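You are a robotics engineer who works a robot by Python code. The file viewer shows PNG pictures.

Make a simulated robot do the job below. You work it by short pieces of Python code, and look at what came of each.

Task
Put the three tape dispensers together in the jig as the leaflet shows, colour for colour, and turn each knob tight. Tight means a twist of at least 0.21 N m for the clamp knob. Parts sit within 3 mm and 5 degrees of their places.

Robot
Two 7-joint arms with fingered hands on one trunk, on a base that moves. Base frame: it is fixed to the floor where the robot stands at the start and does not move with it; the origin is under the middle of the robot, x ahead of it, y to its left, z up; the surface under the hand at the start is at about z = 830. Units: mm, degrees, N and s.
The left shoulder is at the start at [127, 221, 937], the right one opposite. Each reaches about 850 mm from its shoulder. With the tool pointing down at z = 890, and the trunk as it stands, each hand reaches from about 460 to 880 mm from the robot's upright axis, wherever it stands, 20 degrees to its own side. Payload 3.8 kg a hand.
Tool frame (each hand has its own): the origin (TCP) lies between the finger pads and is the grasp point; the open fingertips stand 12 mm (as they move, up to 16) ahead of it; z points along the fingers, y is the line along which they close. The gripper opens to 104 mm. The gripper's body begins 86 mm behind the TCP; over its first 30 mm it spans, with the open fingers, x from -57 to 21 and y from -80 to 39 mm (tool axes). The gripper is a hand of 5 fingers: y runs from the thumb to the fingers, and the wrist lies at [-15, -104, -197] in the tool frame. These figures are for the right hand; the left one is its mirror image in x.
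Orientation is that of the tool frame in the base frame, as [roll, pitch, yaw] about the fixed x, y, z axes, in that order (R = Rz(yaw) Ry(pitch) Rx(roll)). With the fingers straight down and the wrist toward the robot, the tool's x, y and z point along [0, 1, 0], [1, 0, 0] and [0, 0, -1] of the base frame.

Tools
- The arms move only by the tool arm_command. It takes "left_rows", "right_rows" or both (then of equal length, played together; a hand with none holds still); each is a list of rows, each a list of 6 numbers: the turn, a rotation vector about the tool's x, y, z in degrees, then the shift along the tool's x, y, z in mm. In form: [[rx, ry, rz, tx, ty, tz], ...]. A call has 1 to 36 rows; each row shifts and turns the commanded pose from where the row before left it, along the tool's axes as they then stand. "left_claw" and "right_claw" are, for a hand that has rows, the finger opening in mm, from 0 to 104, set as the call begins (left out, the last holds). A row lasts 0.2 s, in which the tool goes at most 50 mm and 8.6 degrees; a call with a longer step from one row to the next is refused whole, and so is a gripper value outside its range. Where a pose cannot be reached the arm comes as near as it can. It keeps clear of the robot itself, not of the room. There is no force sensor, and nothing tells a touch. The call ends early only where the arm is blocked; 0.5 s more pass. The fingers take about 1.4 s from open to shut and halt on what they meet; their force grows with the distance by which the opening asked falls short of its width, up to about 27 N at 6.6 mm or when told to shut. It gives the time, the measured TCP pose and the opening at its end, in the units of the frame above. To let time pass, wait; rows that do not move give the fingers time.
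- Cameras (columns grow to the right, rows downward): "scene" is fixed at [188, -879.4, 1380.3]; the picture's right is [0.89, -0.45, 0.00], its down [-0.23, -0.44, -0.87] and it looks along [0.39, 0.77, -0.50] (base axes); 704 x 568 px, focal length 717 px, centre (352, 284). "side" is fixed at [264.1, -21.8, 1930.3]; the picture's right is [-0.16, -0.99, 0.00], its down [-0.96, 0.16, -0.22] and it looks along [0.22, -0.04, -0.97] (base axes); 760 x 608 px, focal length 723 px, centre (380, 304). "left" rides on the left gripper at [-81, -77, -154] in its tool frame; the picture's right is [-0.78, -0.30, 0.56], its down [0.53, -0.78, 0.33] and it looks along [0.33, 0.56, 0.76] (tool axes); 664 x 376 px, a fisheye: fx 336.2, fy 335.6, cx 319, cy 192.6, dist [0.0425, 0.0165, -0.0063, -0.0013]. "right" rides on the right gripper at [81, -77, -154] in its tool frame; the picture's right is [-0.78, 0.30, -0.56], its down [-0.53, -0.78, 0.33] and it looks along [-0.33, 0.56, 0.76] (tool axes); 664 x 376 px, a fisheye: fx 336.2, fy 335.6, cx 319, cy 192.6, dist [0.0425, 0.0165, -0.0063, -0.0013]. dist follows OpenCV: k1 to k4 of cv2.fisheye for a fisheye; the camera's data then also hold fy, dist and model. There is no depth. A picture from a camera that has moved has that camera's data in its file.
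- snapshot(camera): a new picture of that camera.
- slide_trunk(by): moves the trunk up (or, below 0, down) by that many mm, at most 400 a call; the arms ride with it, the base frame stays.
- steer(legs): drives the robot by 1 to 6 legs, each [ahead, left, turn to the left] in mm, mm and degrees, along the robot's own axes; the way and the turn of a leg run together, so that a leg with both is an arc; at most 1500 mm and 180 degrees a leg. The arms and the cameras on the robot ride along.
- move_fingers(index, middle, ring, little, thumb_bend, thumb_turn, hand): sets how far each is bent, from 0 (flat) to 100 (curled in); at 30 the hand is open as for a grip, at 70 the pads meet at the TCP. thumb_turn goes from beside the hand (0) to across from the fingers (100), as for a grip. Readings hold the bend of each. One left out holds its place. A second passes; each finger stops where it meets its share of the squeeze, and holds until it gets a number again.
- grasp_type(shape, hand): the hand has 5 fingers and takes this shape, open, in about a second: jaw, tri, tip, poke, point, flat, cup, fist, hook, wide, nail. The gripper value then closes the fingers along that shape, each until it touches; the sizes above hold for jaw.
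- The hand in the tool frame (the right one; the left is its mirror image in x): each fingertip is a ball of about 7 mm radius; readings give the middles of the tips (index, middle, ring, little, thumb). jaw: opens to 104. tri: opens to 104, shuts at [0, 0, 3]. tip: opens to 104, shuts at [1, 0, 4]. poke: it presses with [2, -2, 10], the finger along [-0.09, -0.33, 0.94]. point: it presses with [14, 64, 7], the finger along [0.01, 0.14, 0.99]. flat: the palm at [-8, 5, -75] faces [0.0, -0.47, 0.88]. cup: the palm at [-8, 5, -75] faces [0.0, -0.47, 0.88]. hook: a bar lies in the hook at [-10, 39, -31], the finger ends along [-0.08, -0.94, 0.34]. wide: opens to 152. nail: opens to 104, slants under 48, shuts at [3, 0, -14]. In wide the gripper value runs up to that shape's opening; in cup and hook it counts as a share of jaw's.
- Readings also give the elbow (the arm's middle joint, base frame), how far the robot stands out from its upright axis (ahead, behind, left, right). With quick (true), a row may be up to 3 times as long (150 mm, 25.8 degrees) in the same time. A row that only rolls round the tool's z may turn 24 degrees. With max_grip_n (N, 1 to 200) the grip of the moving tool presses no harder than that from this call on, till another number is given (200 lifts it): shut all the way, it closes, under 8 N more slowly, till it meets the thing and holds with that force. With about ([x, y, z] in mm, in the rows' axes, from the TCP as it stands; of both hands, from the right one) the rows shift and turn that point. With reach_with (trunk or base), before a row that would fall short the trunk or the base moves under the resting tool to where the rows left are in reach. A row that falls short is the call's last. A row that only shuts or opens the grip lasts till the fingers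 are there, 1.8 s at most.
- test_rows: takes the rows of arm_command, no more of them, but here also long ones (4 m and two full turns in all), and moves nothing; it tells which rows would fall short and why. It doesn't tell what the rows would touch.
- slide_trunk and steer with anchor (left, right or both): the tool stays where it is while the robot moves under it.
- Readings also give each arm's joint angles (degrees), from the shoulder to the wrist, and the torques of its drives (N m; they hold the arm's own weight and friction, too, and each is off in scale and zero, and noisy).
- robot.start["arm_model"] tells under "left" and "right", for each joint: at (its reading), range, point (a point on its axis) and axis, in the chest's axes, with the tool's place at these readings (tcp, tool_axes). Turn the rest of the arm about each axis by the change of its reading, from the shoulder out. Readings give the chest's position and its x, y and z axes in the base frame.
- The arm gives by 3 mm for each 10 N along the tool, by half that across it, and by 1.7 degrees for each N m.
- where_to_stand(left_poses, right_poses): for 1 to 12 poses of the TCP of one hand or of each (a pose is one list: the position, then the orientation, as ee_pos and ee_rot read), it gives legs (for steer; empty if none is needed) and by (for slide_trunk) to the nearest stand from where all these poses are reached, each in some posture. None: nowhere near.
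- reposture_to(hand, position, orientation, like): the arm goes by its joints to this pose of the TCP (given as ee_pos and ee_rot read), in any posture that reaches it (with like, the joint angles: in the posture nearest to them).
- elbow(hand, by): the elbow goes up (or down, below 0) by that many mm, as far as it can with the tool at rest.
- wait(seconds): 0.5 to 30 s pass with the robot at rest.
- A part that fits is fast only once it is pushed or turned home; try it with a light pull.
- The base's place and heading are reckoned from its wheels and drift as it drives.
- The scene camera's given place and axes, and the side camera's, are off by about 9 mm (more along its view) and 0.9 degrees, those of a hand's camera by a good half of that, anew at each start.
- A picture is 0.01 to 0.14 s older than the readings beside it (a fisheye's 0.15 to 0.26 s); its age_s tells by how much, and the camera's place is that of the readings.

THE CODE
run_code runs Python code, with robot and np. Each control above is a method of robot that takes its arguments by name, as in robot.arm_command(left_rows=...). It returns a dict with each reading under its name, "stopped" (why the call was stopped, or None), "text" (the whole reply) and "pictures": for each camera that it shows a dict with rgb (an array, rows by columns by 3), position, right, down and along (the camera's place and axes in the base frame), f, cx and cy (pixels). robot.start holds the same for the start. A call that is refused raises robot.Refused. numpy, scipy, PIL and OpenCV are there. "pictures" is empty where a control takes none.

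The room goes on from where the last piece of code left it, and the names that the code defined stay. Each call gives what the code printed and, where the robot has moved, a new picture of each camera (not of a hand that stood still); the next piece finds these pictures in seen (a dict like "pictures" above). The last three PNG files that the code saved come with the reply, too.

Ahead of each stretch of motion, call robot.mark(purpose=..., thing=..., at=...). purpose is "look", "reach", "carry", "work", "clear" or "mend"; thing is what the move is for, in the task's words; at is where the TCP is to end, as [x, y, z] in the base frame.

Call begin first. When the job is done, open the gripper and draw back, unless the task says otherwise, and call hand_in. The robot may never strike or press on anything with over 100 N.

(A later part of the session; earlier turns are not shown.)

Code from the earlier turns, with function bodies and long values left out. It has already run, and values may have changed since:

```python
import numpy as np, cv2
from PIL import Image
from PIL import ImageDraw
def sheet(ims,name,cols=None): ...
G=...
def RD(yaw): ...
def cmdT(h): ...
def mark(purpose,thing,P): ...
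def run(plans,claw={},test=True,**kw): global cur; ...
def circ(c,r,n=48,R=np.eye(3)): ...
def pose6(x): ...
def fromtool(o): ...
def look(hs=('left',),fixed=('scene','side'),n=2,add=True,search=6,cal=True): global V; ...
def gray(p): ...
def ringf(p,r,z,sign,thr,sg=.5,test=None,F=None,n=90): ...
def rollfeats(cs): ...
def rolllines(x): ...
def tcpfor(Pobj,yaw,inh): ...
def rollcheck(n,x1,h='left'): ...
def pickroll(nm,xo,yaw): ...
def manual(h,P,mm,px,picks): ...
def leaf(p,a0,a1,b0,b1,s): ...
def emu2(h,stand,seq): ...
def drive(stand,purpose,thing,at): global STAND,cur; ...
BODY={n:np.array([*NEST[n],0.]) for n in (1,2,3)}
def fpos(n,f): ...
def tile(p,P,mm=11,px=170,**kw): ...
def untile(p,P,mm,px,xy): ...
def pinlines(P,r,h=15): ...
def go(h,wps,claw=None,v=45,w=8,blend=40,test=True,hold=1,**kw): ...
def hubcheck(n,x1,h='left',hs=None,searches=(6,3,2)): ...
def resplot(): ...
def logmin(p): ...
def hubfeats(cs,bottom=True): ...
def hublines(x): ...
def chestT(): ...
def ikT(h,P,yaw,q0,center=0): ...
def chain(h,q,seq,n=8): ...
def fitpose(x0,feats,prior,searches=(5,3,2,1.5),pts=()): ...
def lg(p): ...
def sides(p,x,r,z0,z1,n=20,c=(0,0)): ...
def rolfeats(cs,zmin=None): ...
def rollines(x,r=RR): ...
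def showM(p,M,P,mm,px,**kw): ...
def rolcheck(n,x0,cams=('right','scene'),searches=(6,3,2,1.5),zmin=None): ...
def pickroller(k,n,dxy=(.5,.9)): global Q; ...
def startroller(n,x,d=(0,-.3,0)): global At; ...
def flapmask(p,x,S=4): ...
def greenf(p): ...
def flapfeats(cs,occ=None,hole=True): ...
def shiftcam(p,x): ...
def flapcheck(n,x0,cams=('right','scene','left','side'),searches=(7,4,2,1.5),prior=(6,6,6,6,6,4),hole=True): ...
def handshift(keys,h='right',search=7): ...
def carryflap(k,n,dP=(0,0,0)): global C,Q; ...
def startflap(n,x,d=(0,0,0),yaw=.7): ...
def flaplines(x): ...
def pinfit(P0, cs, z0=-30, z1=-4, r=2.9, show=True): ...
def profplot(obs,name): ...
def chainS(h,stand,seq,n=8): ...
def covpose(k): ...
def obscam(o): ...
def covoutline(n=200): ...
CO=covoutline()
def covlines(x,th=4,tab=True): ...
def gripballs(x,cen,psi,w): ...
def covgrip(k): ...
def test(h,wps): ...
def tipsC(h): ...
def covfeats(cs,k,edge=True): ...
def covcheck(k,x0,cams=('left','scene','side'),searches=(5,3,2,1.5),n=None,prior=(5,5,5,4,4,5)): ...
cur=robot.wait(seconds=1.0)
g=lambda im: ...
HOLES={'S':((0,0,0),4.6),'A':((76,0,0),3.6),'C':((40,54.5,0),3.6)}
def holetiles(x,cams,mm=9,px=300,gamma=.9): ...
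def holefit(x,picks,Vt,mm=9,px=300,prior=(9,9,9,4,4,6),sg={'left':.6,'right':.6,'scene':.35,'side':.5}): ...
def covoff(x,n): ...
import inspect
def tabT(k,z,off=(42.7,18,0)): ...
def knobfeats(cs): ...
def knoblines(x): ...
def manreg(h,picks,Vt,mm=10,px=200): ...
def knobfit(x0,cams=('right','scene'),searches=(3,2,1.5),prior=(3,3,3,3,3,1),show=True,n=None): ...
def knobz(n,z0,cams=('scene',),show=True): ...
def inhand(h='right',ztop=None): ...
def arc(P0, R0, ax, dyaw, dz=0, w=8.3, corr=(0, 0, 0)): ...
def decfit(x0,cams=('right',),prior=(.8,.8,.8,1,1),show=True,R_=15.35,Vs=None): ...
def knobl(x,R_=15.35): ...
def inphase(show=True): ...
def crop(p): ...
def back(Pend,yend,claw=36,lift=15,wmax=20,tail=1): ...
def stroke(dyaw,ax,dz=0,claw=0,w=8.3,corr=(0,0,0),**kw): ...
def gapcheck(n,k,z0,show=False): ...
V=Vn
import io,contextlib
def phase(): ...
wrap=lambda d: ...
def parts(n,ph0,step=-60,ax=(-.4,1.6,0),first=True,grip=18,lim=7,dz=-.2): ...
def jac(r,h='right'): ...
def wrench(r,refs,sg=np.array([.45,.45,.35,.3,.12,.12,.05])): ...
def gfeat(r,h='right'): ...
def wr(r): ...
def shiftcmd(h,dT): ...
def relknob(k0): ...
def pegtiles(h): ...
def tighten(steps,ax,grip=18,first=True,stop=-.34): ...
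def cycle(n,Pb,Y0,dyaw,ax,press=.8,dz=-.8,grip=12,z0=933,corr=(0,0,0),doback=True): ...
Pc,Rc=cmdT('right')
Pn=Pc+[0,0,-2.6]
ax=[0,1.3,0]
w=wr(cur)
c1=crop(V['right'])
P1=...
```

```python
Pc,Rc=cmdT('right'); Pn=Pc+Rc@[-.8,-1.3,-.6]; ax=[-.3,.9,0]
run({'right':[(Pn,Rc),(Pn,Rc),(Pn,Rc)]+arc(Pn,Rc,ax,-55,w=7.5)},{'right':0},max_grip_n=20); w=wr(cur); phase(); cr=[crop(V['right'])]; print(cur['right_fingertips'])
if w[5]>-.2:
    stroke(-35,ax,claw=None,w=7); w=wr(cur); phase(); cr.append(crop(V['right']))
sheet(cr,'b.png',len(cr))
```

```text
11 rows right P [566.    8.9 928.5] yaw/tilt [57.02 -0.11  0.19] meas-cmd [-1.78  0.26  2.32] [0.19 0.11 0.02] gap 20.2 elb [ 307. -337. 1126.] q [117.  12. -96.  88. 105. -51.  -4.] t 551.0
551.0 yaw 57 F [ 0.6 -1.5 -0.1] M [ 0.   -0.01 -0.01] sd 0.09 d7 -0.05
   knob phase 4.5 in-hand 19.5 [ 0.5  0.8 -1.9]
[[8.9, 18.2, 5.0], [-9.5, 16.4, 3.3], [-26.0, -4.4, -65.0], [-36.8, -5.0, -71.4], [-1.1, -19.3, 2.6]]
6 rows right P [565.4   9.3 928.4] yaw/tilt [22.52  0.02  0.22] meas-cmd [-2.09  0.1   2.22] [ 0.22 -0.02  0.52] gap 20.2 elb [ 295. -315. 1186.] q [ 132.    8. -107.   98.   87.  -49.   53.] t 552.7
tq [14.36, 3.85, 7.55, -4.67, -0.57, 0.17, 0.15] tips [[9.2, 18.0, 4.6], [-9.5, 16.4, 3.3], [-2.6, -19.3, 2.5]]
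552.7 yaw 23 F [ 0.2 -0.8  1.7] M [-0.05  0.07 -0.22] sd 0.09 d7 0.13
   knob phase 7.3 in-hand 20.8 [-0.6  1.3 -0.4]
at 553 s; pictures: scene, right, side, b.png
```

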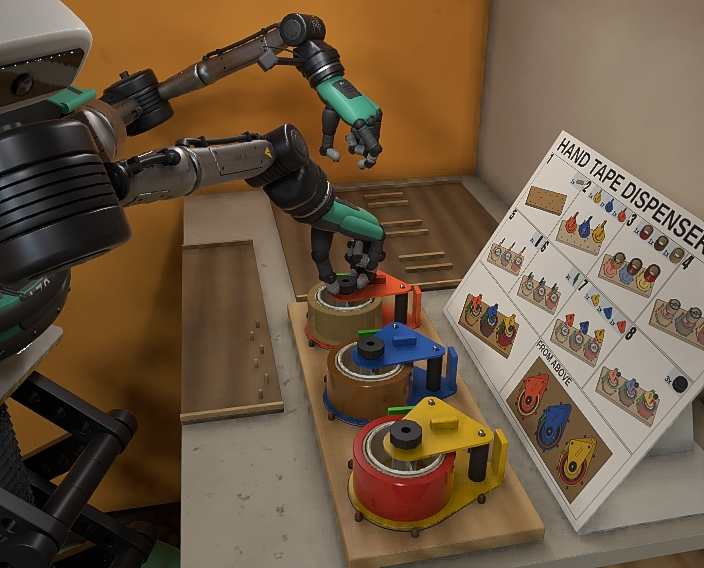

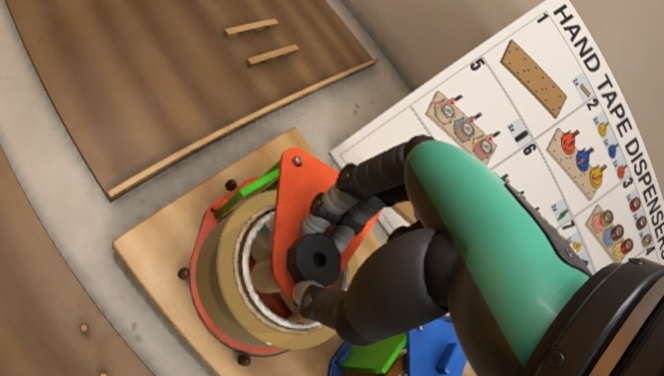

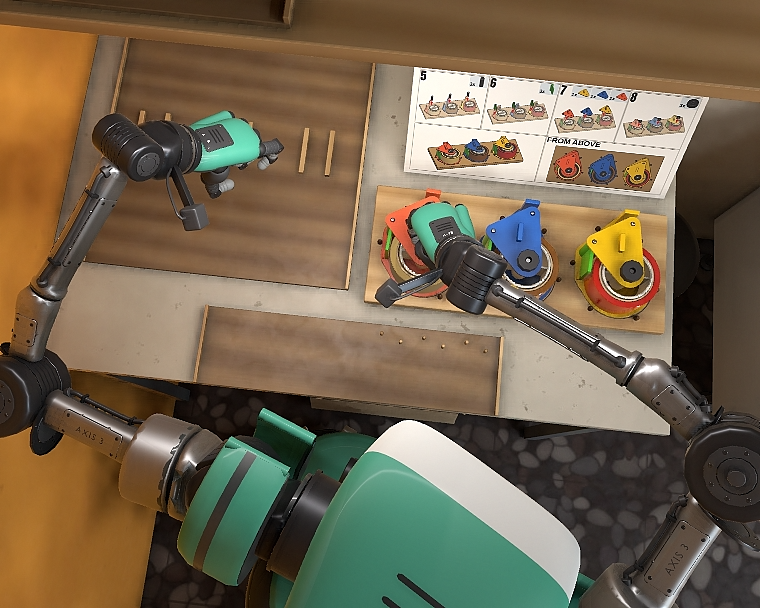

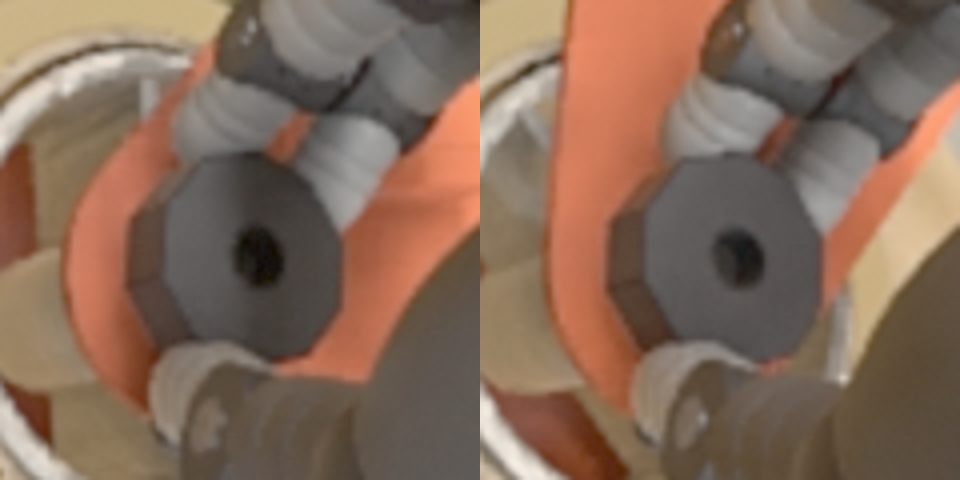

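```python
stroke(-26,ax,claw=None,w=6); w=wr(cur); phase(); cr=cr[-1:]+[crop(V['right'])]
sheet(cr,'b.png',2)
```

```text
5 rows right P [564.7  10.3 929.5] yaw/tilt [-3.38 -0.11 -0.19] meas-cmd [-2.87  0.73  3.32] [-0.19  0.11  0.62] gap 20.2 elb [ 298. -269. 1212.] q [ 137.    0. -109.   96.   84.  -61.   83.] t 554.2
tq [13.95, 5.54, 6.67, -5.39, -0.9, -0.16, 0.25] tips [[8.6, 17.0, 3.3], [-9.5, 16.4, 3.3], [-2.3, -18.5, 2.5]]
554.2 yaw -3 F [ 1.1 -0.5  1.9] M [-0.04  0.07 -0.31] sd 0.09 d7 0.23
   knob phase 21.5 in-hand 24.9 [-0.8  1.2 -0.5]
at 554 s; pictures: scene, right, side, b.png
```

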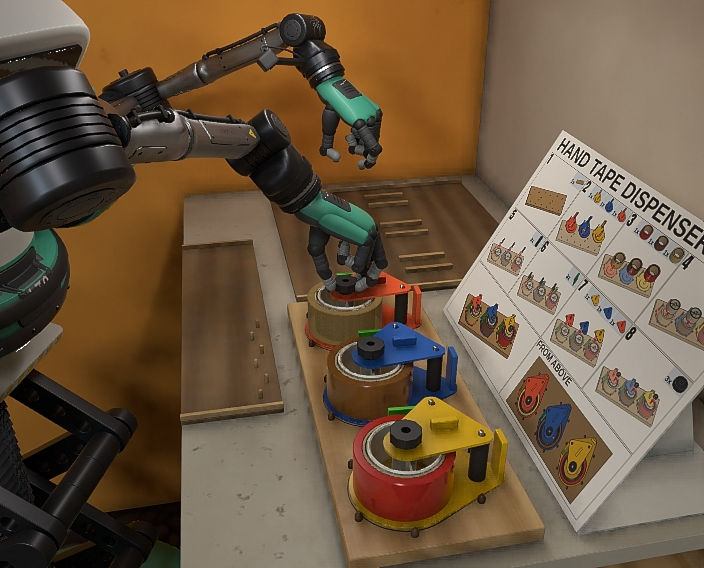

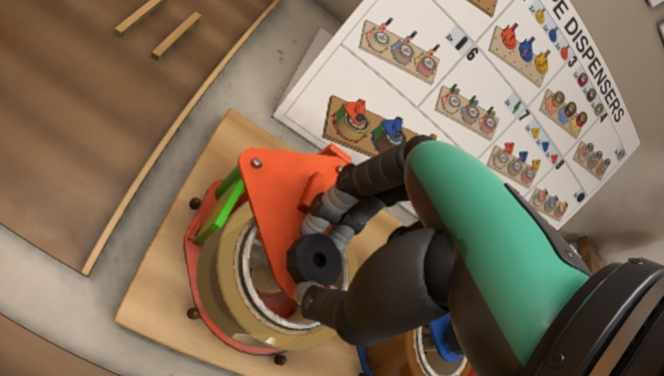

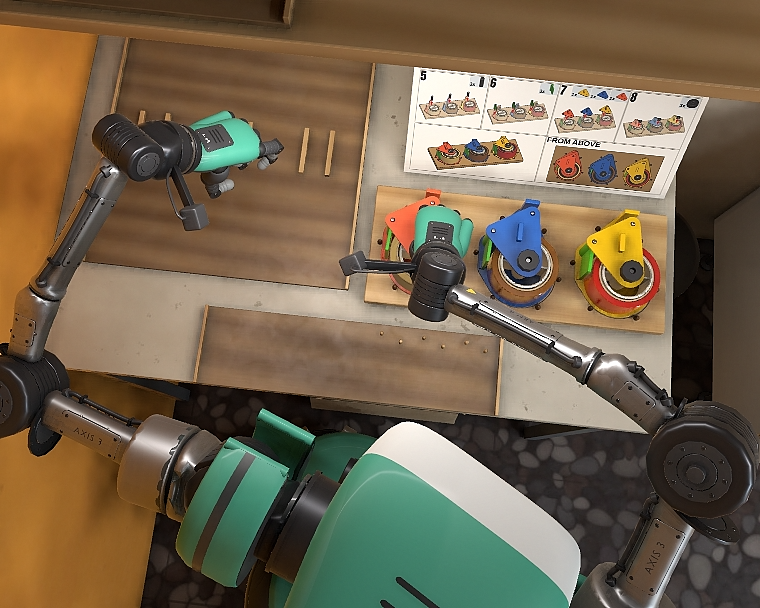

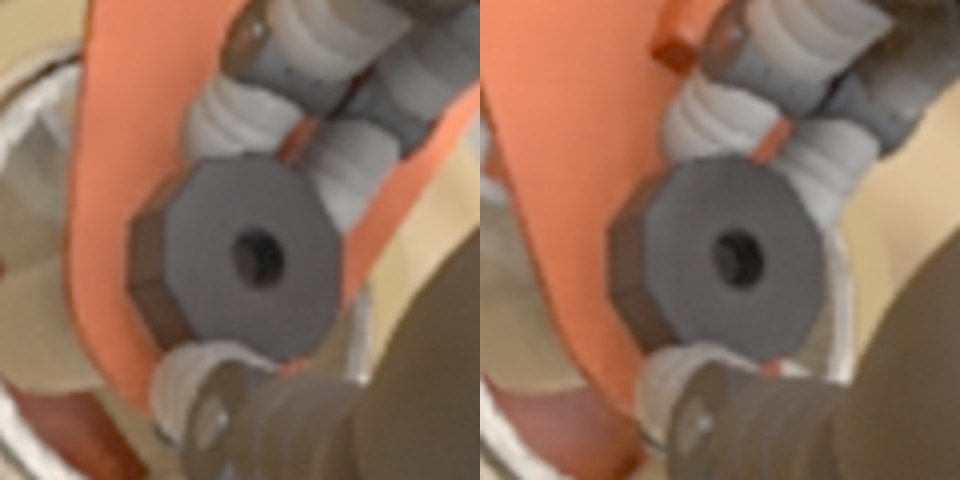

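```python
stroke(-22,ax,claw=None,w=6); w=wr(cur); phase(); cr=cr[-1:]+[crop(V['right'])]
sheet(cr,'b.png',2)
```

```text
5 rows right P [564.3  10.3 929.7] yaw/tilt [-25.58   0.04   0.09] meas-cmd [-3.48  0.42  3.52] [ 0.09 -0.04  0.42] gap 19.5 elb [ 317. -251. 1178.] q [ 129.   -5. -102.   89.   78.  -82.  100.] t 555.7
tq [12.6, 3.89, 7.16, -2.89, -0.34, -0.08, 0.38] tips [[10.4, 16.7, 3.3], [-10.0, 17.5, 4.4], [-2.3, -18.5, 2.5]]
555.7 yaw -26 F [-0.4  2.1 -0.6] M [-0.01  0.02 -0.44] sd 0.09 d7 0.36
   knob phase 4.7 in-hand 30.3 [ 0.4  0.7 -2.3]
at 556 s; pictures: scene, right, side, b.png
```

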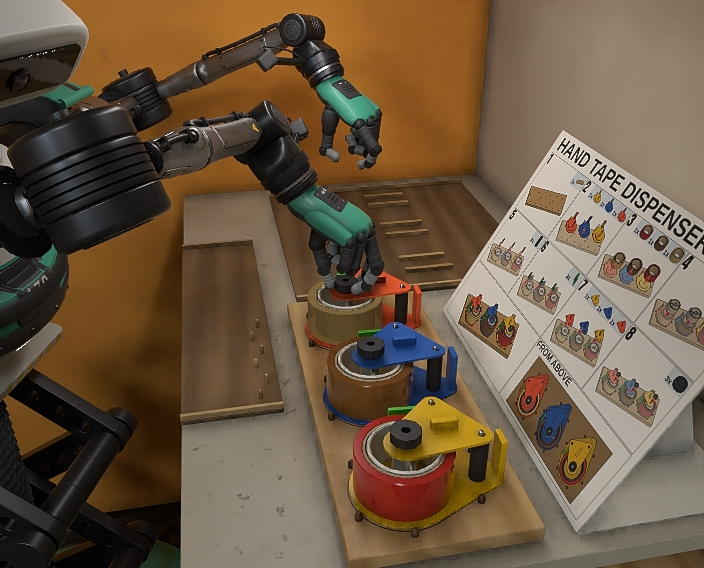

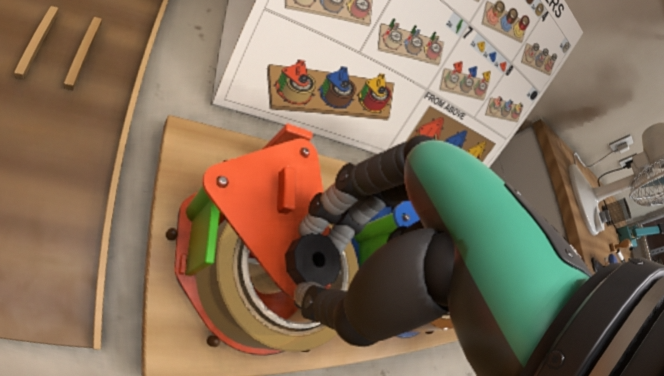

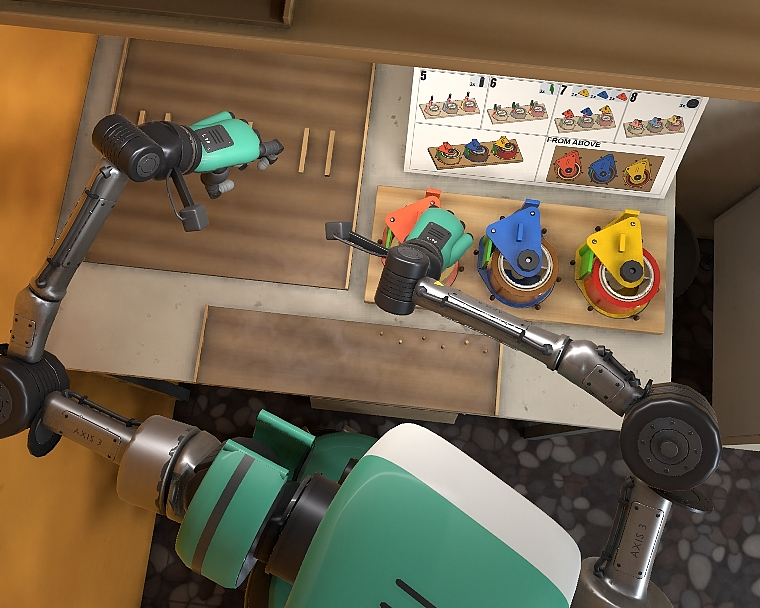

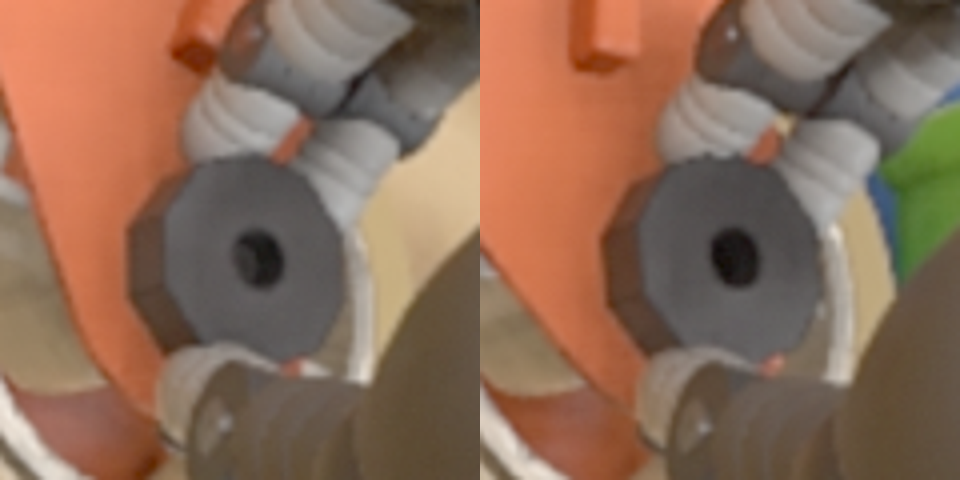

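```python
Pc,Rc=cmdT('right'); Pend=np.array([410,-330,1020.])
mark('clear','clamp knob',Pend)
run({'right':[(Pc,Rc),(Pc+[0,0,5],Rc),(Pc+[0,0,15],Rc)]},{'right':34})
go('right',[(Pc+[-3,-3,65],Rc),(Pend,10)],claw=60,v=[25,42],w=7,blend=35,hold=2)
look(('right','left'),add=True,n=3)
ims=[tile(V[c],fpos(n,'S')+[20,5,-30],95,520,gamma=.75) for c in ('scene','side','right') for n in (1,2,3)]
sheet(ims,'a.png',3)
Image.fromarray(V['side']['rgb']).crop((355,60,715,345)).resize((1440,1140),Image.BICUBIC).save('b.png')
```

```text
3 rows right P [565.4  10.  943.8] yaw/tilt [-26.18  -0.09   0.04] meas-cmd [-2.35  0.11  2.62] [ 0.04  0.09 -0.18] gap 33.8 elb [ 318. -251. 1168.] q [126.  -4. -97.  89.  76. -87.  99.] t 557.6
15 rows right P [ 406.  -331.  1022.8] yaw/tilt [10.12 -0.08 -0.12] meas-cmd [-4.04 -0.99  2.82] [-0.12  0.08  0.12] gap 58.4 elb [  31. -494. 1094.] q [120.  78. -78. 126.  97. -75.  20.] t 560.7
obs right 9 median px err [-0.77  0.3 ]
obs left 4 median px err [1.54 0.64]
rms 1.02 E [-0.76  5.51  5.75 -0.57  0.02 -0.41] [-0.44 -1.7   0.98  0.62  0.4  -0.16] z 5.62 W [ 0.22  1.24 -0.24] sd 1.0172079278445354 [0.38 0.72 0.06] last n [-0.51  0.05 -0.31 -0.02 -0.11 -0.24]
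at 561 s; pictures: scene, right, side, a.png, b.png
```

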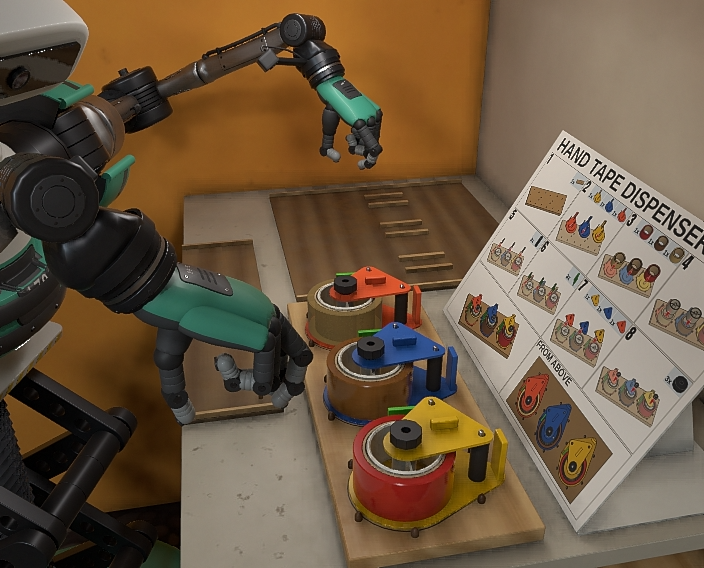

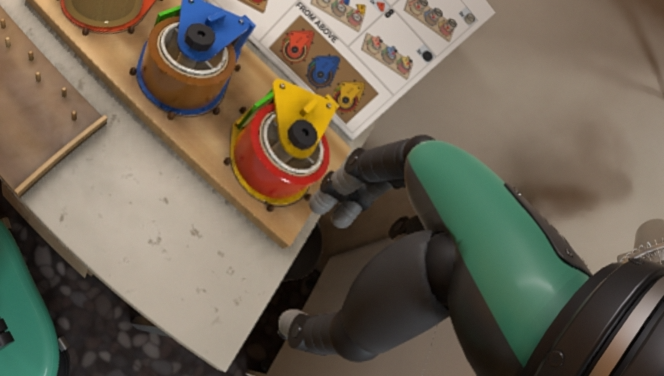

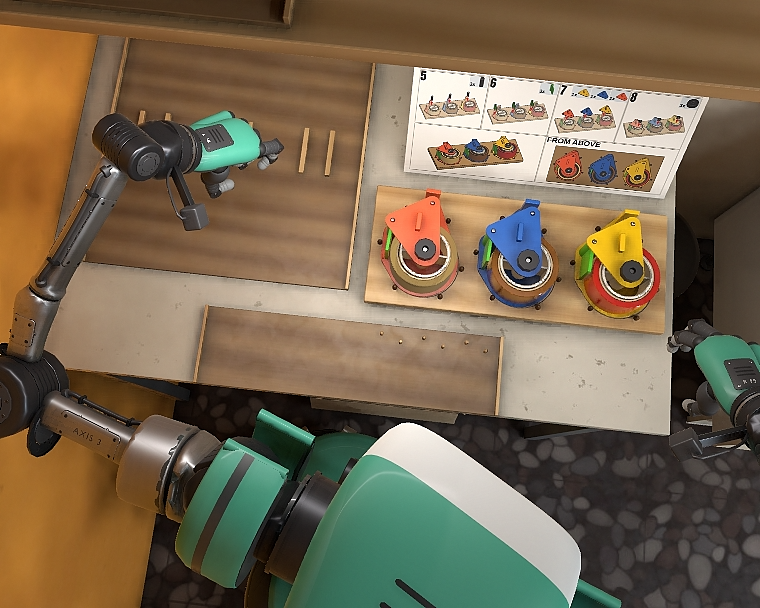

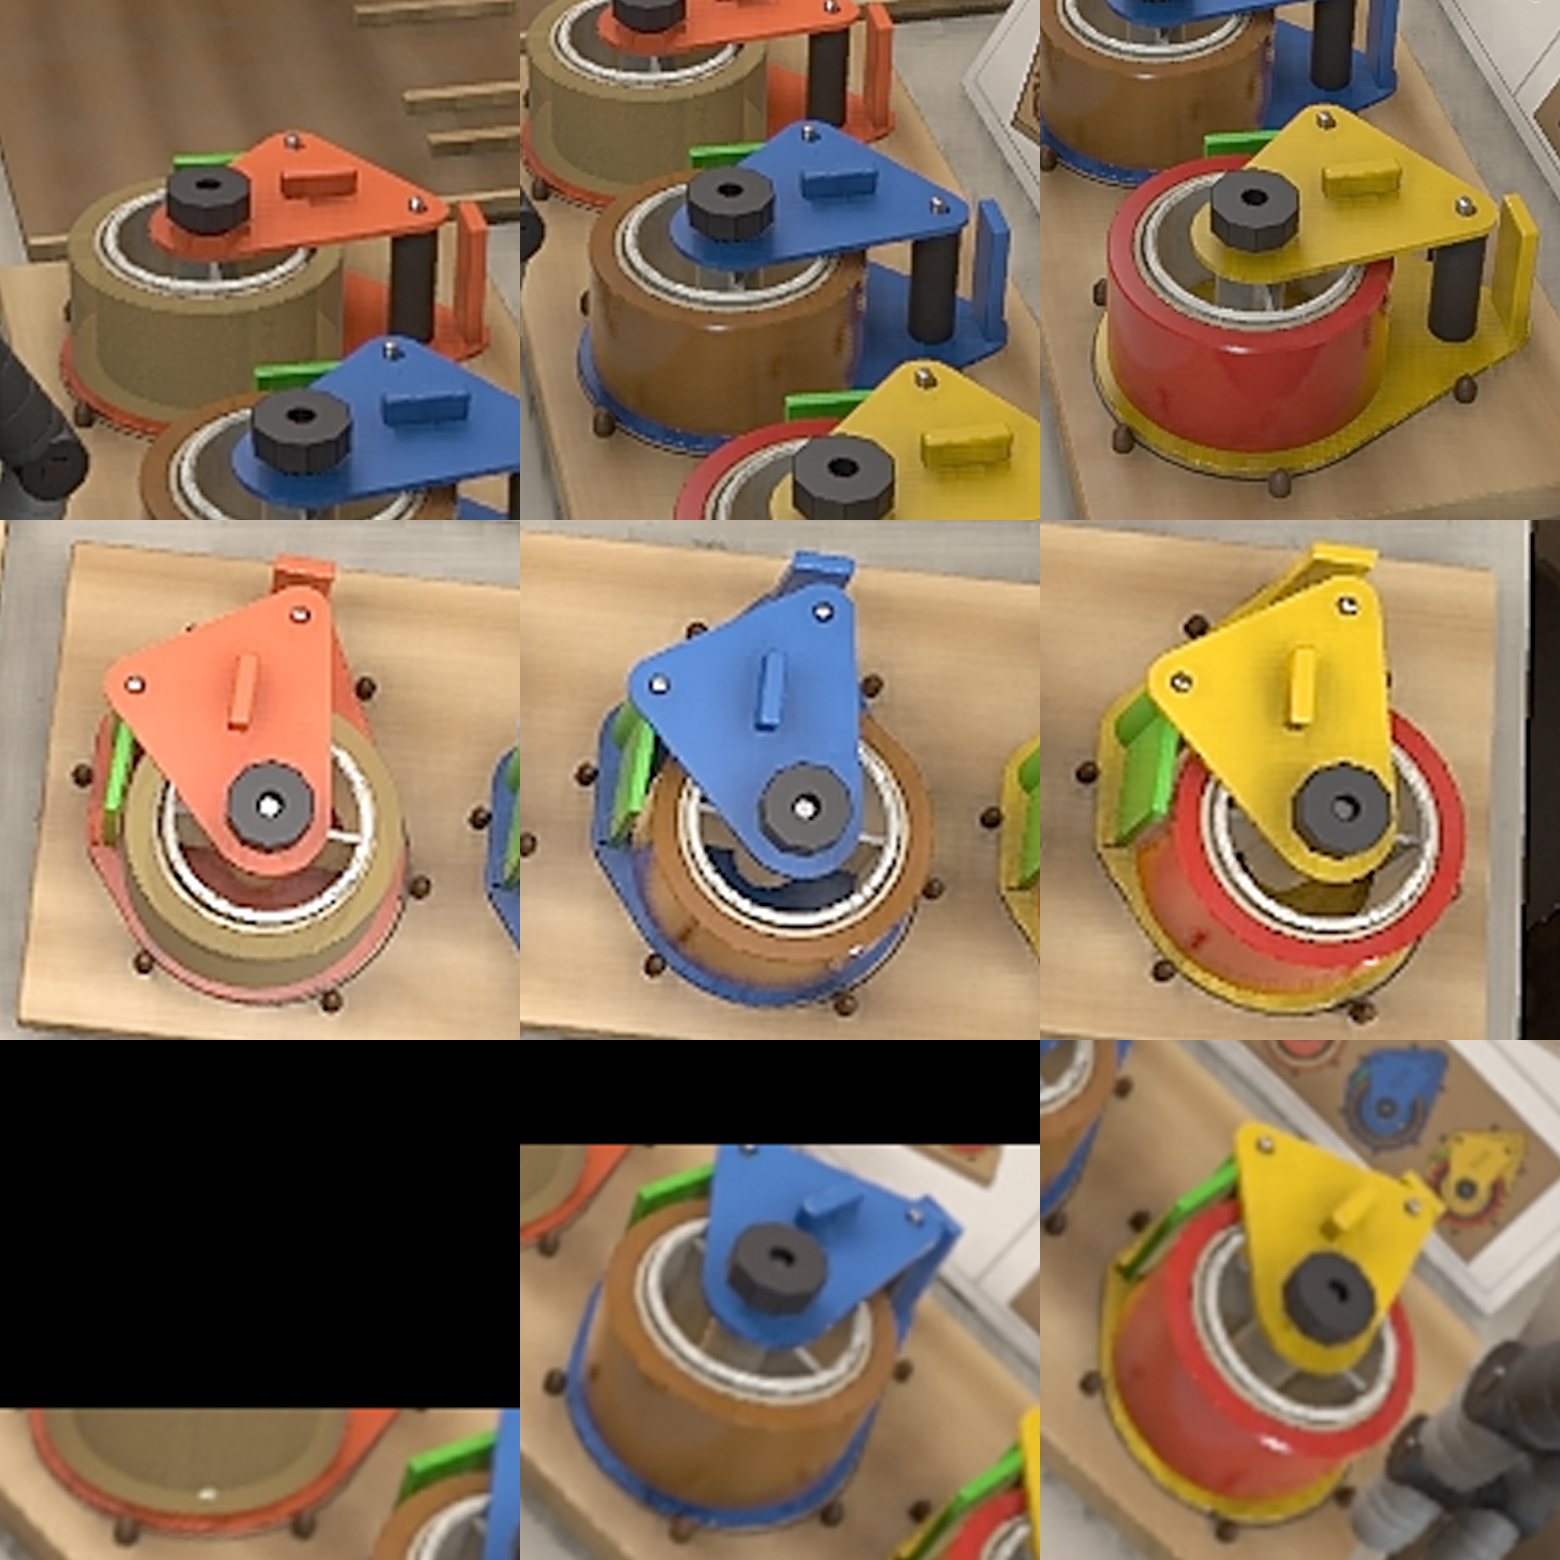

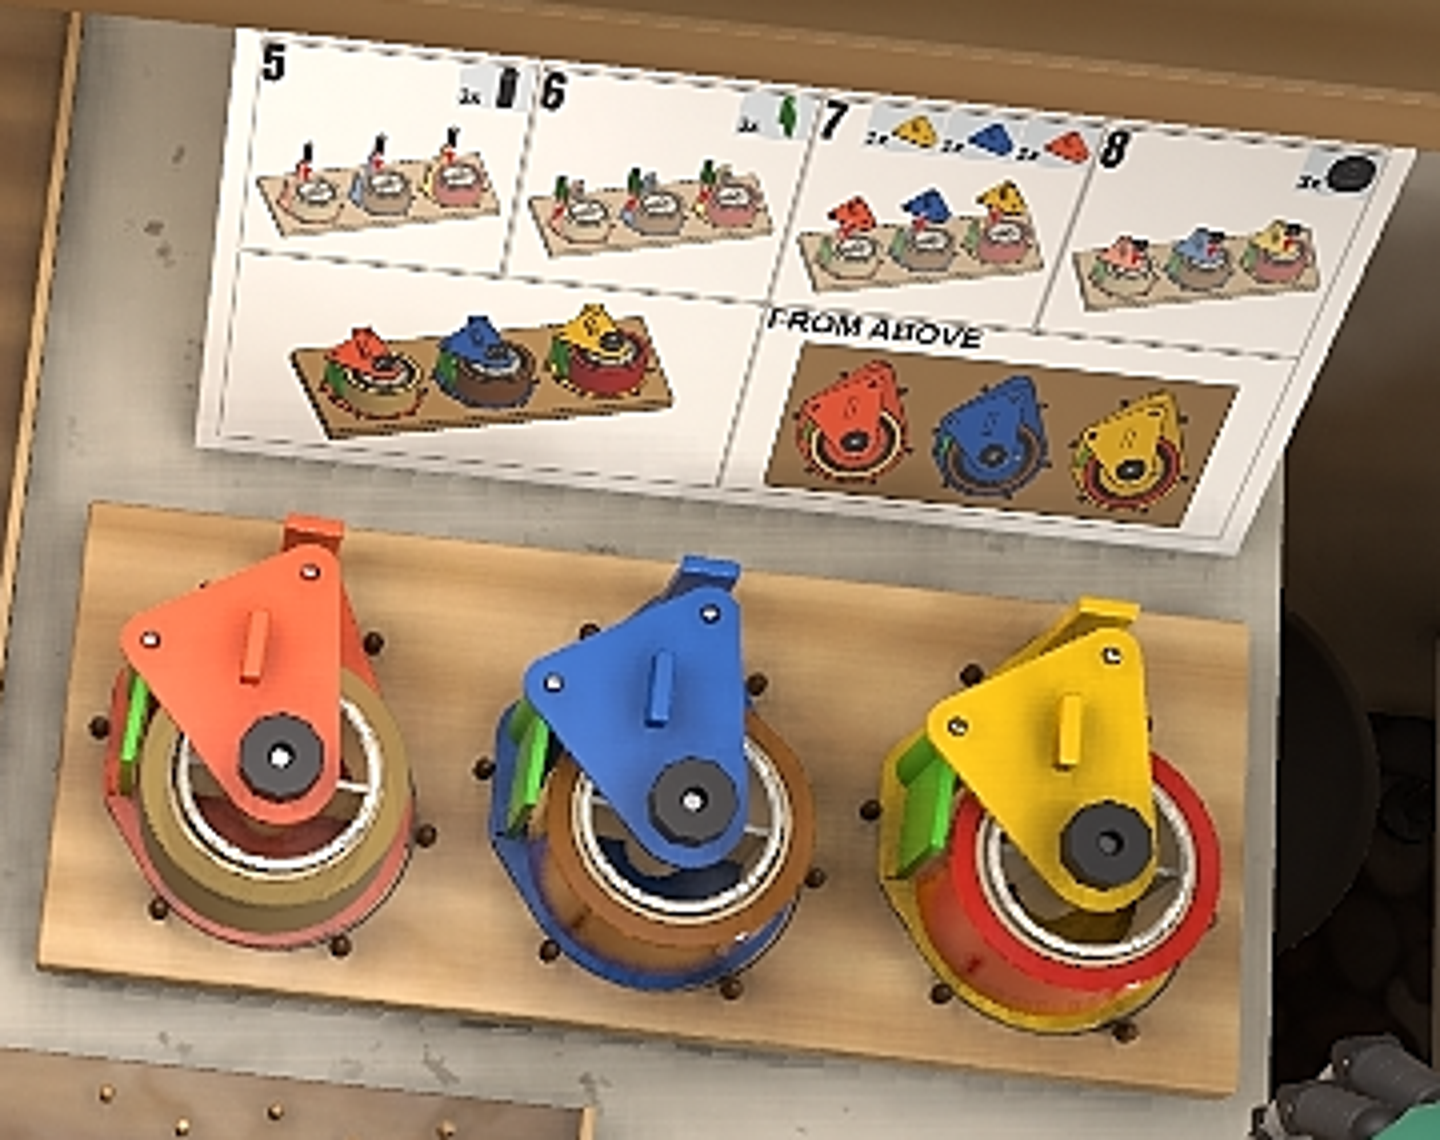

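```python
ims=[]
for n,k in ((1,'r'),(2,'b'),(3,'y')):
    S=fpos(n,'S'); cs=[V['scene'],V['side']]+([V['right']] if n>1 else [])
    xc,M=fitpose(np.r_[S[:2],915,0,0,-1.5],covfeats(cs,k),np.array([3,3,2,2,2,3]),searches=(3,2,1.5))
    xk=knobfit(np.r_[xc[:2],931,0,0,0],cams=('scene','side')+(('right',) if n>1 else ()),prior=(2,2,2,1,1,1),show=False)
    print(n,'cover off',(xc[:2]-S[:2]).round(1),'z',xc[2].round(1),'tilt',xc[3:5].round(1),'yaw',xc[5].round(1),'| knob off',(xk[:2]-S[:2]).round(1),'z',xk[2].round(1))
```

```text
fit [565.78   9.64 915.29  -0.93   0.07  -3.45] sd [0.19 0.35 0.35 0.34 0.4  0.31] n [97, 18, 13, 60, 20, 20] med 0.43
fit [565.34   9.32 930.78   0.26  -0.36  -0.  ] sd [0.19 0.25 0.22 0.89 0.99 1.  ] n [28, 57, 24, 60] med 0.44
1 cover off [1.  1.7] z 915.3 tilt [-0.9  0.1] yaw -3.4 | knob off [0.5 1.4] z 930.8
fit [ 566.23 -141.23  916.18   -0.59    1.14   -2.28] sd [0.15 0.17 0.25 0.25 0.22 0.18] n [101, 19, 17, 116, 20, 20, 87, 20, 5] med 0.3
fit [ 565.35 -140.67  930.8    -0.45   -0.1     0.  ] sd [0.14 0.16 0.16 0.88 0.79 1.  ] n [28, 51, 23, 60, 22, 52] med 0.47
2 cover off [1.3 0.6] z 916.2 tilt [-0.6  1.1] yaw -2.3 | knob off [0.4 1.2] z 930.8
fit [ 566.26 -290.87  916.67   -0.72    1.48   -2.2 ] sd [0.15 0.17 0.24 0.24 0.23 0.17] n [72, 18, 16, 77, 20, 19, 100, 17, 16] med 0.43
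fit [ 565.81 -290.79  930.85    0.32    0.15    0.  ] sd [0.11 0.13 0.14 0.81 0.76 1.  ] n [28, 60, 28, 60, 22, 60] med 0.4
3 cover off [1.4 0.4] z 916.7 tilt [-0.7  1.5] yaw -2.2 | knob off [1.  0.4] z 930.9
at 561 s; pictures: none, as the robot has not moved
```

```python
import types
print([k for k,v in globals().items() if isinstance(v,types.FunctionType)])
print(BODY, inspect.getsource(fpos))
ims=[]
for c in ('side','scene'):
    for n in (1,2,3):
        for f,loc in (('A',(76,0)),('C',(40,54.5))):
            Pn=np.r_[BODY[n][0]+loc[0],BODY[n][1]+loc[1],917]
            im=tile(V[c],Pn,10,250,lines=[circ(Pn,2.75),circ(Pn-[0,0,1.5],3.6)],gamma=.9); ImageDraw.Draw(im).text((3,3),f'{c} {n}{f}',fill=(255,255,255)); ims.append(im)
sheet(ims,'a.png',6)
for n in (1,2,3): print(n,{k:(G['X'][k][:2]-BODY[n][:2]).round(1).tolist() for k in G['X'] if k.startswith('p%d'%n)})
```

```text
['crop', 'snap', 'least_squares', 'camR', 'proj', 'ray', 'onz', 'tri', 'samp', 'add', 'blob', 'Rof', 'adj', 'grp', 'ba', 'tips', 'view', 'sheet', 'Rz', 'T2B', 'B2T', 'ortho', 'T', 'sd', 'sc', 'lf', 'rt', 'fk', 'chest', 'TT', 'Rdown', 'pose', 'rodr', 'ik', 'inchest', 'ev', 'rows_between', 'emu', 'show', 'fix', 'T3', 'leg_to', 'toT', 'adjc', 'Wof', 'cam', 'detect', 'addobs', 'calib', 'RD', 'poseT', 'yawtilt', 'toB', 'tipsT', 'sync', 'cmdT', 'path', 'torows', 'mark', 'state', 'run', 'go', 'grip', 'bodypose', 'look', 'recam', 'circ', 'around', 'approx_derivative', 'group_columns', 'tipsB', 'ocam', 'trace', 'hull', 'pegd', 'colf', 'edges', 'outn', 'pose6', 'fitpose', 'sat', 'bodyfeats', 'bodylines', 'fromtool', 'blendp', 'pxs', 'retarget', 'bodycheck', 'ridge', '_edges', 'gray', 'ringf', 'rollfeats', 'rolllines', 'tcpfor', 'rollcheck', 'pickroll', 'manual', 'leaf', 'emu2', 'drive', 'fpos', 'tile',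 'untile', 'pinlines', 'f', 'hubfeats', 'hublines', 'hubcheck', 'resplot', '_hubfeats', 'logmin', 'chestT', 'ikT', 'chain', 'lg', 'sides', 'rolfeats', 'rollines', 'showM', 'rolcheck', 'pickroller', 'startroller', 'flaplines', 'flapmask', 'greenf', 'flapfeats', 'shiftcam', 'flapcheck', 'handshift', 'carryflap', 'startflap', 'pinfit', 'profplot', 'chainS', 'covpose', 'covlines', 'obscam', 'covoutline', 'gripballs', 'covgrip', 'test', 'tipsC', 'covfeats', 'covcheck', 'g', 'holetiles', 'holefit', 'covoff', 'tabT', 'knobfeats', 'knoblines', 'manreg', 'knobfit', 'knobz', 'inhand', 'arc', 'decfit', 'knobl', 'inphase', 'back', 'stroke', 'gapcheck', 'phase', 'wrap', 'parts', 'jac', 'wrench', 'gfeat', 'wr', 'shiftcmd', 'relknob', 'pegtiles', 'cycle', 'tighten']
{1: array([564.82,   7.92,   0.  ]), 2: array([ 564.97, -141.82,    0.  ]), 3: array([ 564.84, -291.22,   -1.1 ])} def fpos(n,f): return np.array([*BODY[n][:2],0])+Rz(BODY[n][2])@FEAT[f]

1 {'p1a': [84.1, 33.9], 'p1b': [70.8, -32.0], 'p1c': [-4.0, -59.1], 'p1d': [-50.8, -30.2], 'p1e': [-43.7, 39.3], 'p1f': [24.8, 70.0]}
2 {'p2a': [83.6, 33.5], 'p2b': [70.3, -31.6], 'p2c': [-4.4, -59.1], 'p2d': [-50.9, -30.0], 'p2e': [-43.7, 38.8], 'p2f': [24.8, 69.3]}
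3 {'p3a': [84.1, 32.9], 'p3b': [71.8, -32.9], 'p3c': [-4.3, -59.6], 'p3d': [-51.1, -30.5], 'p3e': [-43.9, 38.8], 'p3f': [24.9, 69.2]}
at 561 s; pictures: a.png
```

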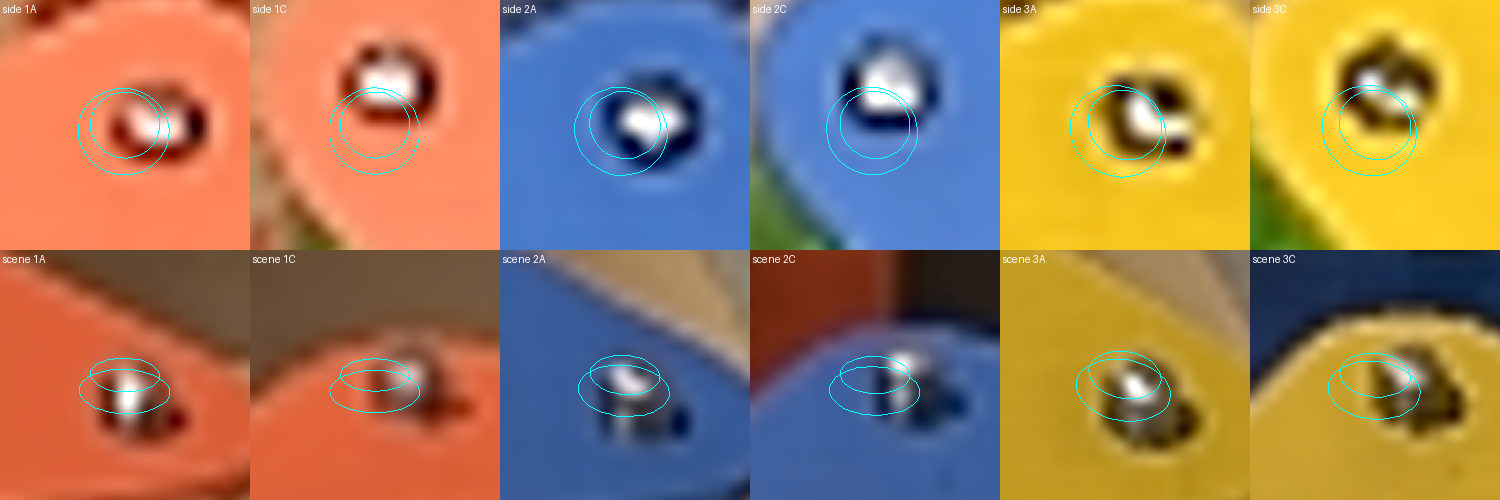

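```python
shiftcmd('right',[-3,-.4,2.7])
NOM={1:np.array([564.8,7.7]),2:np.array([564.8,-142.25]),3:np.array([564.8,-292.1])}
XC={}
def covnow(n,cams=('scene','side'),quiet=True):
    k={1:'r',2:'b',3:'y'}[n]; x0=XC.get(n,np.r_[NOM[n]+[.8,1.5],915.5,0,0,-2.7])
    with contextlib.redirect_stdout(io.StringIO()): xc,M=fitpose(x0,covfeats([V[c] for c in cams],k),np.array([3,3,.3,.3,.3,3]),searches=(5,3,2,1.5))
    P,R=pose6(xc); XC[n]=xc
    print(n,'yaw %.1f'%xc[5],' '.join(f+str(((P+R@np.array(c,float))[:2]-NOM[n]-np.array(c[:2])).round(1)) for f,(c,r) in HOLES.items()),[len(m[1]) for m in M]); return xc
for n in (1,2,3): covnow(n)
e=CO[(CO[:,1]<0)&(CO[:,0]>40)&(CO[:,0]<80)]; e=e[np.argsort(e[:,0])]; ve=np.interp(70,e[:,0],e[:,1]); print('edge at u=70:',ve)
def touchpt(n):   # thumb centre when it just touches the cover's right edge
    P,R=pose6(XC[n]); return (P+R@np.array([70+1.1,ve-6.9,0]))[:2]
for n in (3,2,1): print(touchpt(n))
YT=47.5
wp=[]
for n in (3,2,1):
    t=touchpt(n); Pq=np.r_[t[0],t[1]+YT,916.3]; wp+=[(Pq+[0,-5,40],90),(Pq+[0,-5,0],90),(Pq+[0,4,0],90),(Pq+[0,0,40],90)]
test('right',wp[:4]); test('right',wp[::2])
chainS('right',(58,27,-20.5),[(p.round().tolist(),y) for p,y in wp[1::4]])
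```

```text
1 yaw -3.4 S[1.  1.8] A[ 0.8 -2.7] C[ 4.1 -0.6] [98, 18, 13, 63, 20, 20]
2 yaw -2.3 S[1.4 0.9] A[ 1.3 -2.2] C[ 3.6 -0.8] [103, 19, 17, 115, 20, 20]
3 yaw -2.4 S[1.4 1.6] A[ 1.3 -1.7] C[ 3.6 -0.2] [77, 18, 16, 76, 20, 19]
edge at u=70: -12.245344636652714
[ 636.37 -312.69]
[ 636.49 -163.36]
[635.6  -13.78]
right hand would fall short: row 1, 4 (row 1: the arm is stretched; short by 6.0 mm and 2.0 degrees; the last pose is in reach with the trunk moved by -50.0 mm; with reach_with the robot looks for a place from which the rows are in reach)
right fingertips at the last pose, as now bent (base frame): [[543.0, -389.0, 947.0], [560.0, -393.0, 947.0], [564.0, -440.0, 1007.0], [575.0, -444.0, 1012.0], [532.0, -464.0, 948.0]]
right hand would fall short: row 1 (row 1: the arm is stretched; short by 6.0 mm and 2.0 degrees; another posture of the arm reaches the last pose; with reach_with the robot looks for a place from which the rows are in reach)
right fingertips at the last pose, as now bent (base frame): [[623.0, -97.0, 906.0], [640.0, -101.0, 906.0], [644.0, -148.0, 966.0], [655.0, -152.0, 971.0], [612.0, -172.0, 907.0]]
   [636.0, -270.0, 916.0] 90 q [106.   6. -81.  20. 120. -98. -92.] e 0.0 elb [ 329. -310. 1087.]
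   [636.0, -121.0, 916.0] 90 q [105.   4. -82.  44. 120. -84. -71.] e 0.0 elb [ 332. -302. 1079.]
   [636.0, 29.0, 916.0] 90 q [106. -16. -83.  33. 118. -78. -64.] e 0.0 elb [ 348. -201. 1084.]
at 561 s; pictures: scene, side
```

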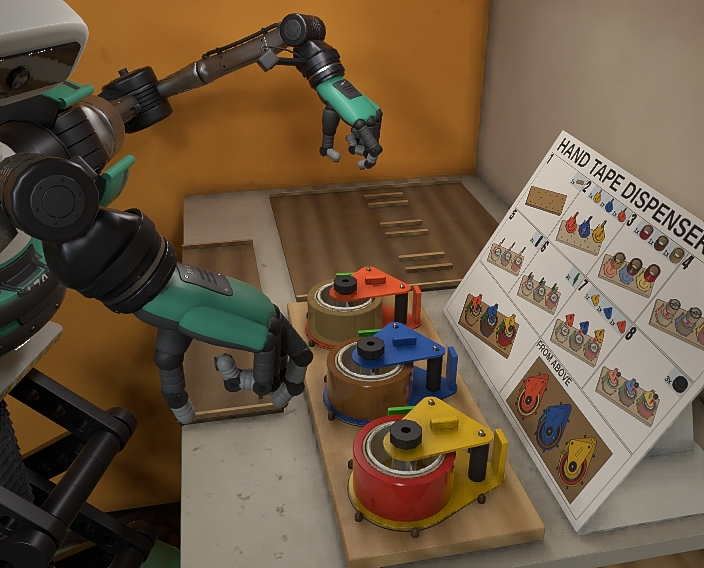

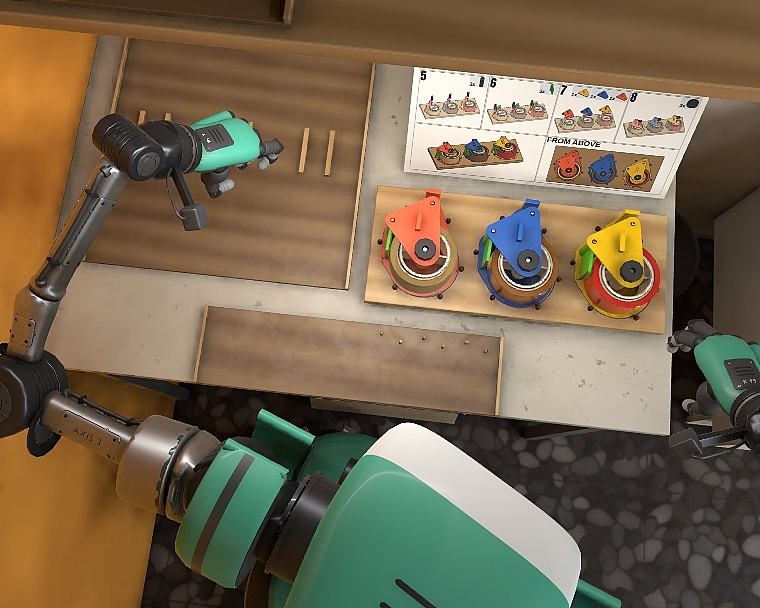

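```python
YN=65; th=np.array(cur['right_fingertips'][4]); print(th); th=np.array([0,th[1],2.8])
def thumbTCP(xy,z=913.5): return np.r_[xy,z]-RD(YN)@th
wp=[]
for n in (3,2,1):
    Pq=thumbTCP(touchpt(n)); wp+=[(Pq+[0,-5,40],YN),(Pq+[0,-5,0],YN),(Pq+[0,4,0],YN),(Pq+[0,0,40],YN)]
test('right',wp[:4]); test('right',wp[::2])
Pq=thumbTCP(touchpt(3)); print(Pq)
mark('mend','yellow dispenser',Pq+[0,3,0])
go('right',[(Pq+[-10,-12,55],YN),(Pq+[0,-6,22],YN),(Pq+[0,-6,0],YN)],v=[42,25,9],w=8,blend=[30,10],hold=2)
look(('right',)); tp=tipsC('right'); print(tp[4],touchpt(3)); covnow(3,('right','scene')); print(touchpt(3))
sheet([tile(V[c],np.r_[touchpt(3),913.5]+[0,8,0],42,700,lines=covlines(XC[3],0)+[circ(tp[4],7)],gamma=.7) for c in ('right','scene')],'a.png',2)
```

```text
[ -0.3 -38.1   2.5]
every row is in reach
right fingertips at the last pose, as now bent (base frame): [[571.0, -410.0, 947.0], [584.0, -421.0, 947.0], [569.0, -465.0, 1007.0], [576.0, -473.0, 1012.0], [529.0, -473.0, 948.0]]
every row is in reach
right fingertips at the last pose, as now bent (base frame): [[652.0, -118.0, 906.0], [664.0, -129.0, 906.0], [649.0, -173.0, 966.0], [657.0, -181.0, 971.0], [610.0, -181.0, 907.0]]
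[ 652.48 -278.16  916.3 ]
15 rows right P [ 654.2 -284.1  917.9] yaw/tilt [65.02  0.04  0.09] meas-cmd [1.68 0.01 1.62] [ 0.09 -0.04  0.02] gap 58.4 elb [ 296. -367. 1070.] q [105.  19. -81.  42. 117. -80. -64.] t 563.7
obs right 4 median px err [0.31 0.45]
rms 1.03 E [-0.77  5.5   5.75 -0.57  0.02 -0.42] [-0.44 -1.79  0.93  0.6   0.41 -0.17] z 5.62 W [ 0.14  1.4  -0.25] sd 1.0170381493584697 [0.38 0.71 0.06] last n [-0.17 -1.36 -0.33 -0.2   0.09 -0.21]
[ 638.09 -318.27  916.21] [ 636.37 -312.69]
3 yaw -2.2 S[1.3 1.1] A[ 1.3 -1.7] C[ 3.4 -0.4] [55, 19, 16, 47, 5, 15]
[ 636.47 -312.77]
at 564 s; pictures: scene, right, side, a.png
```

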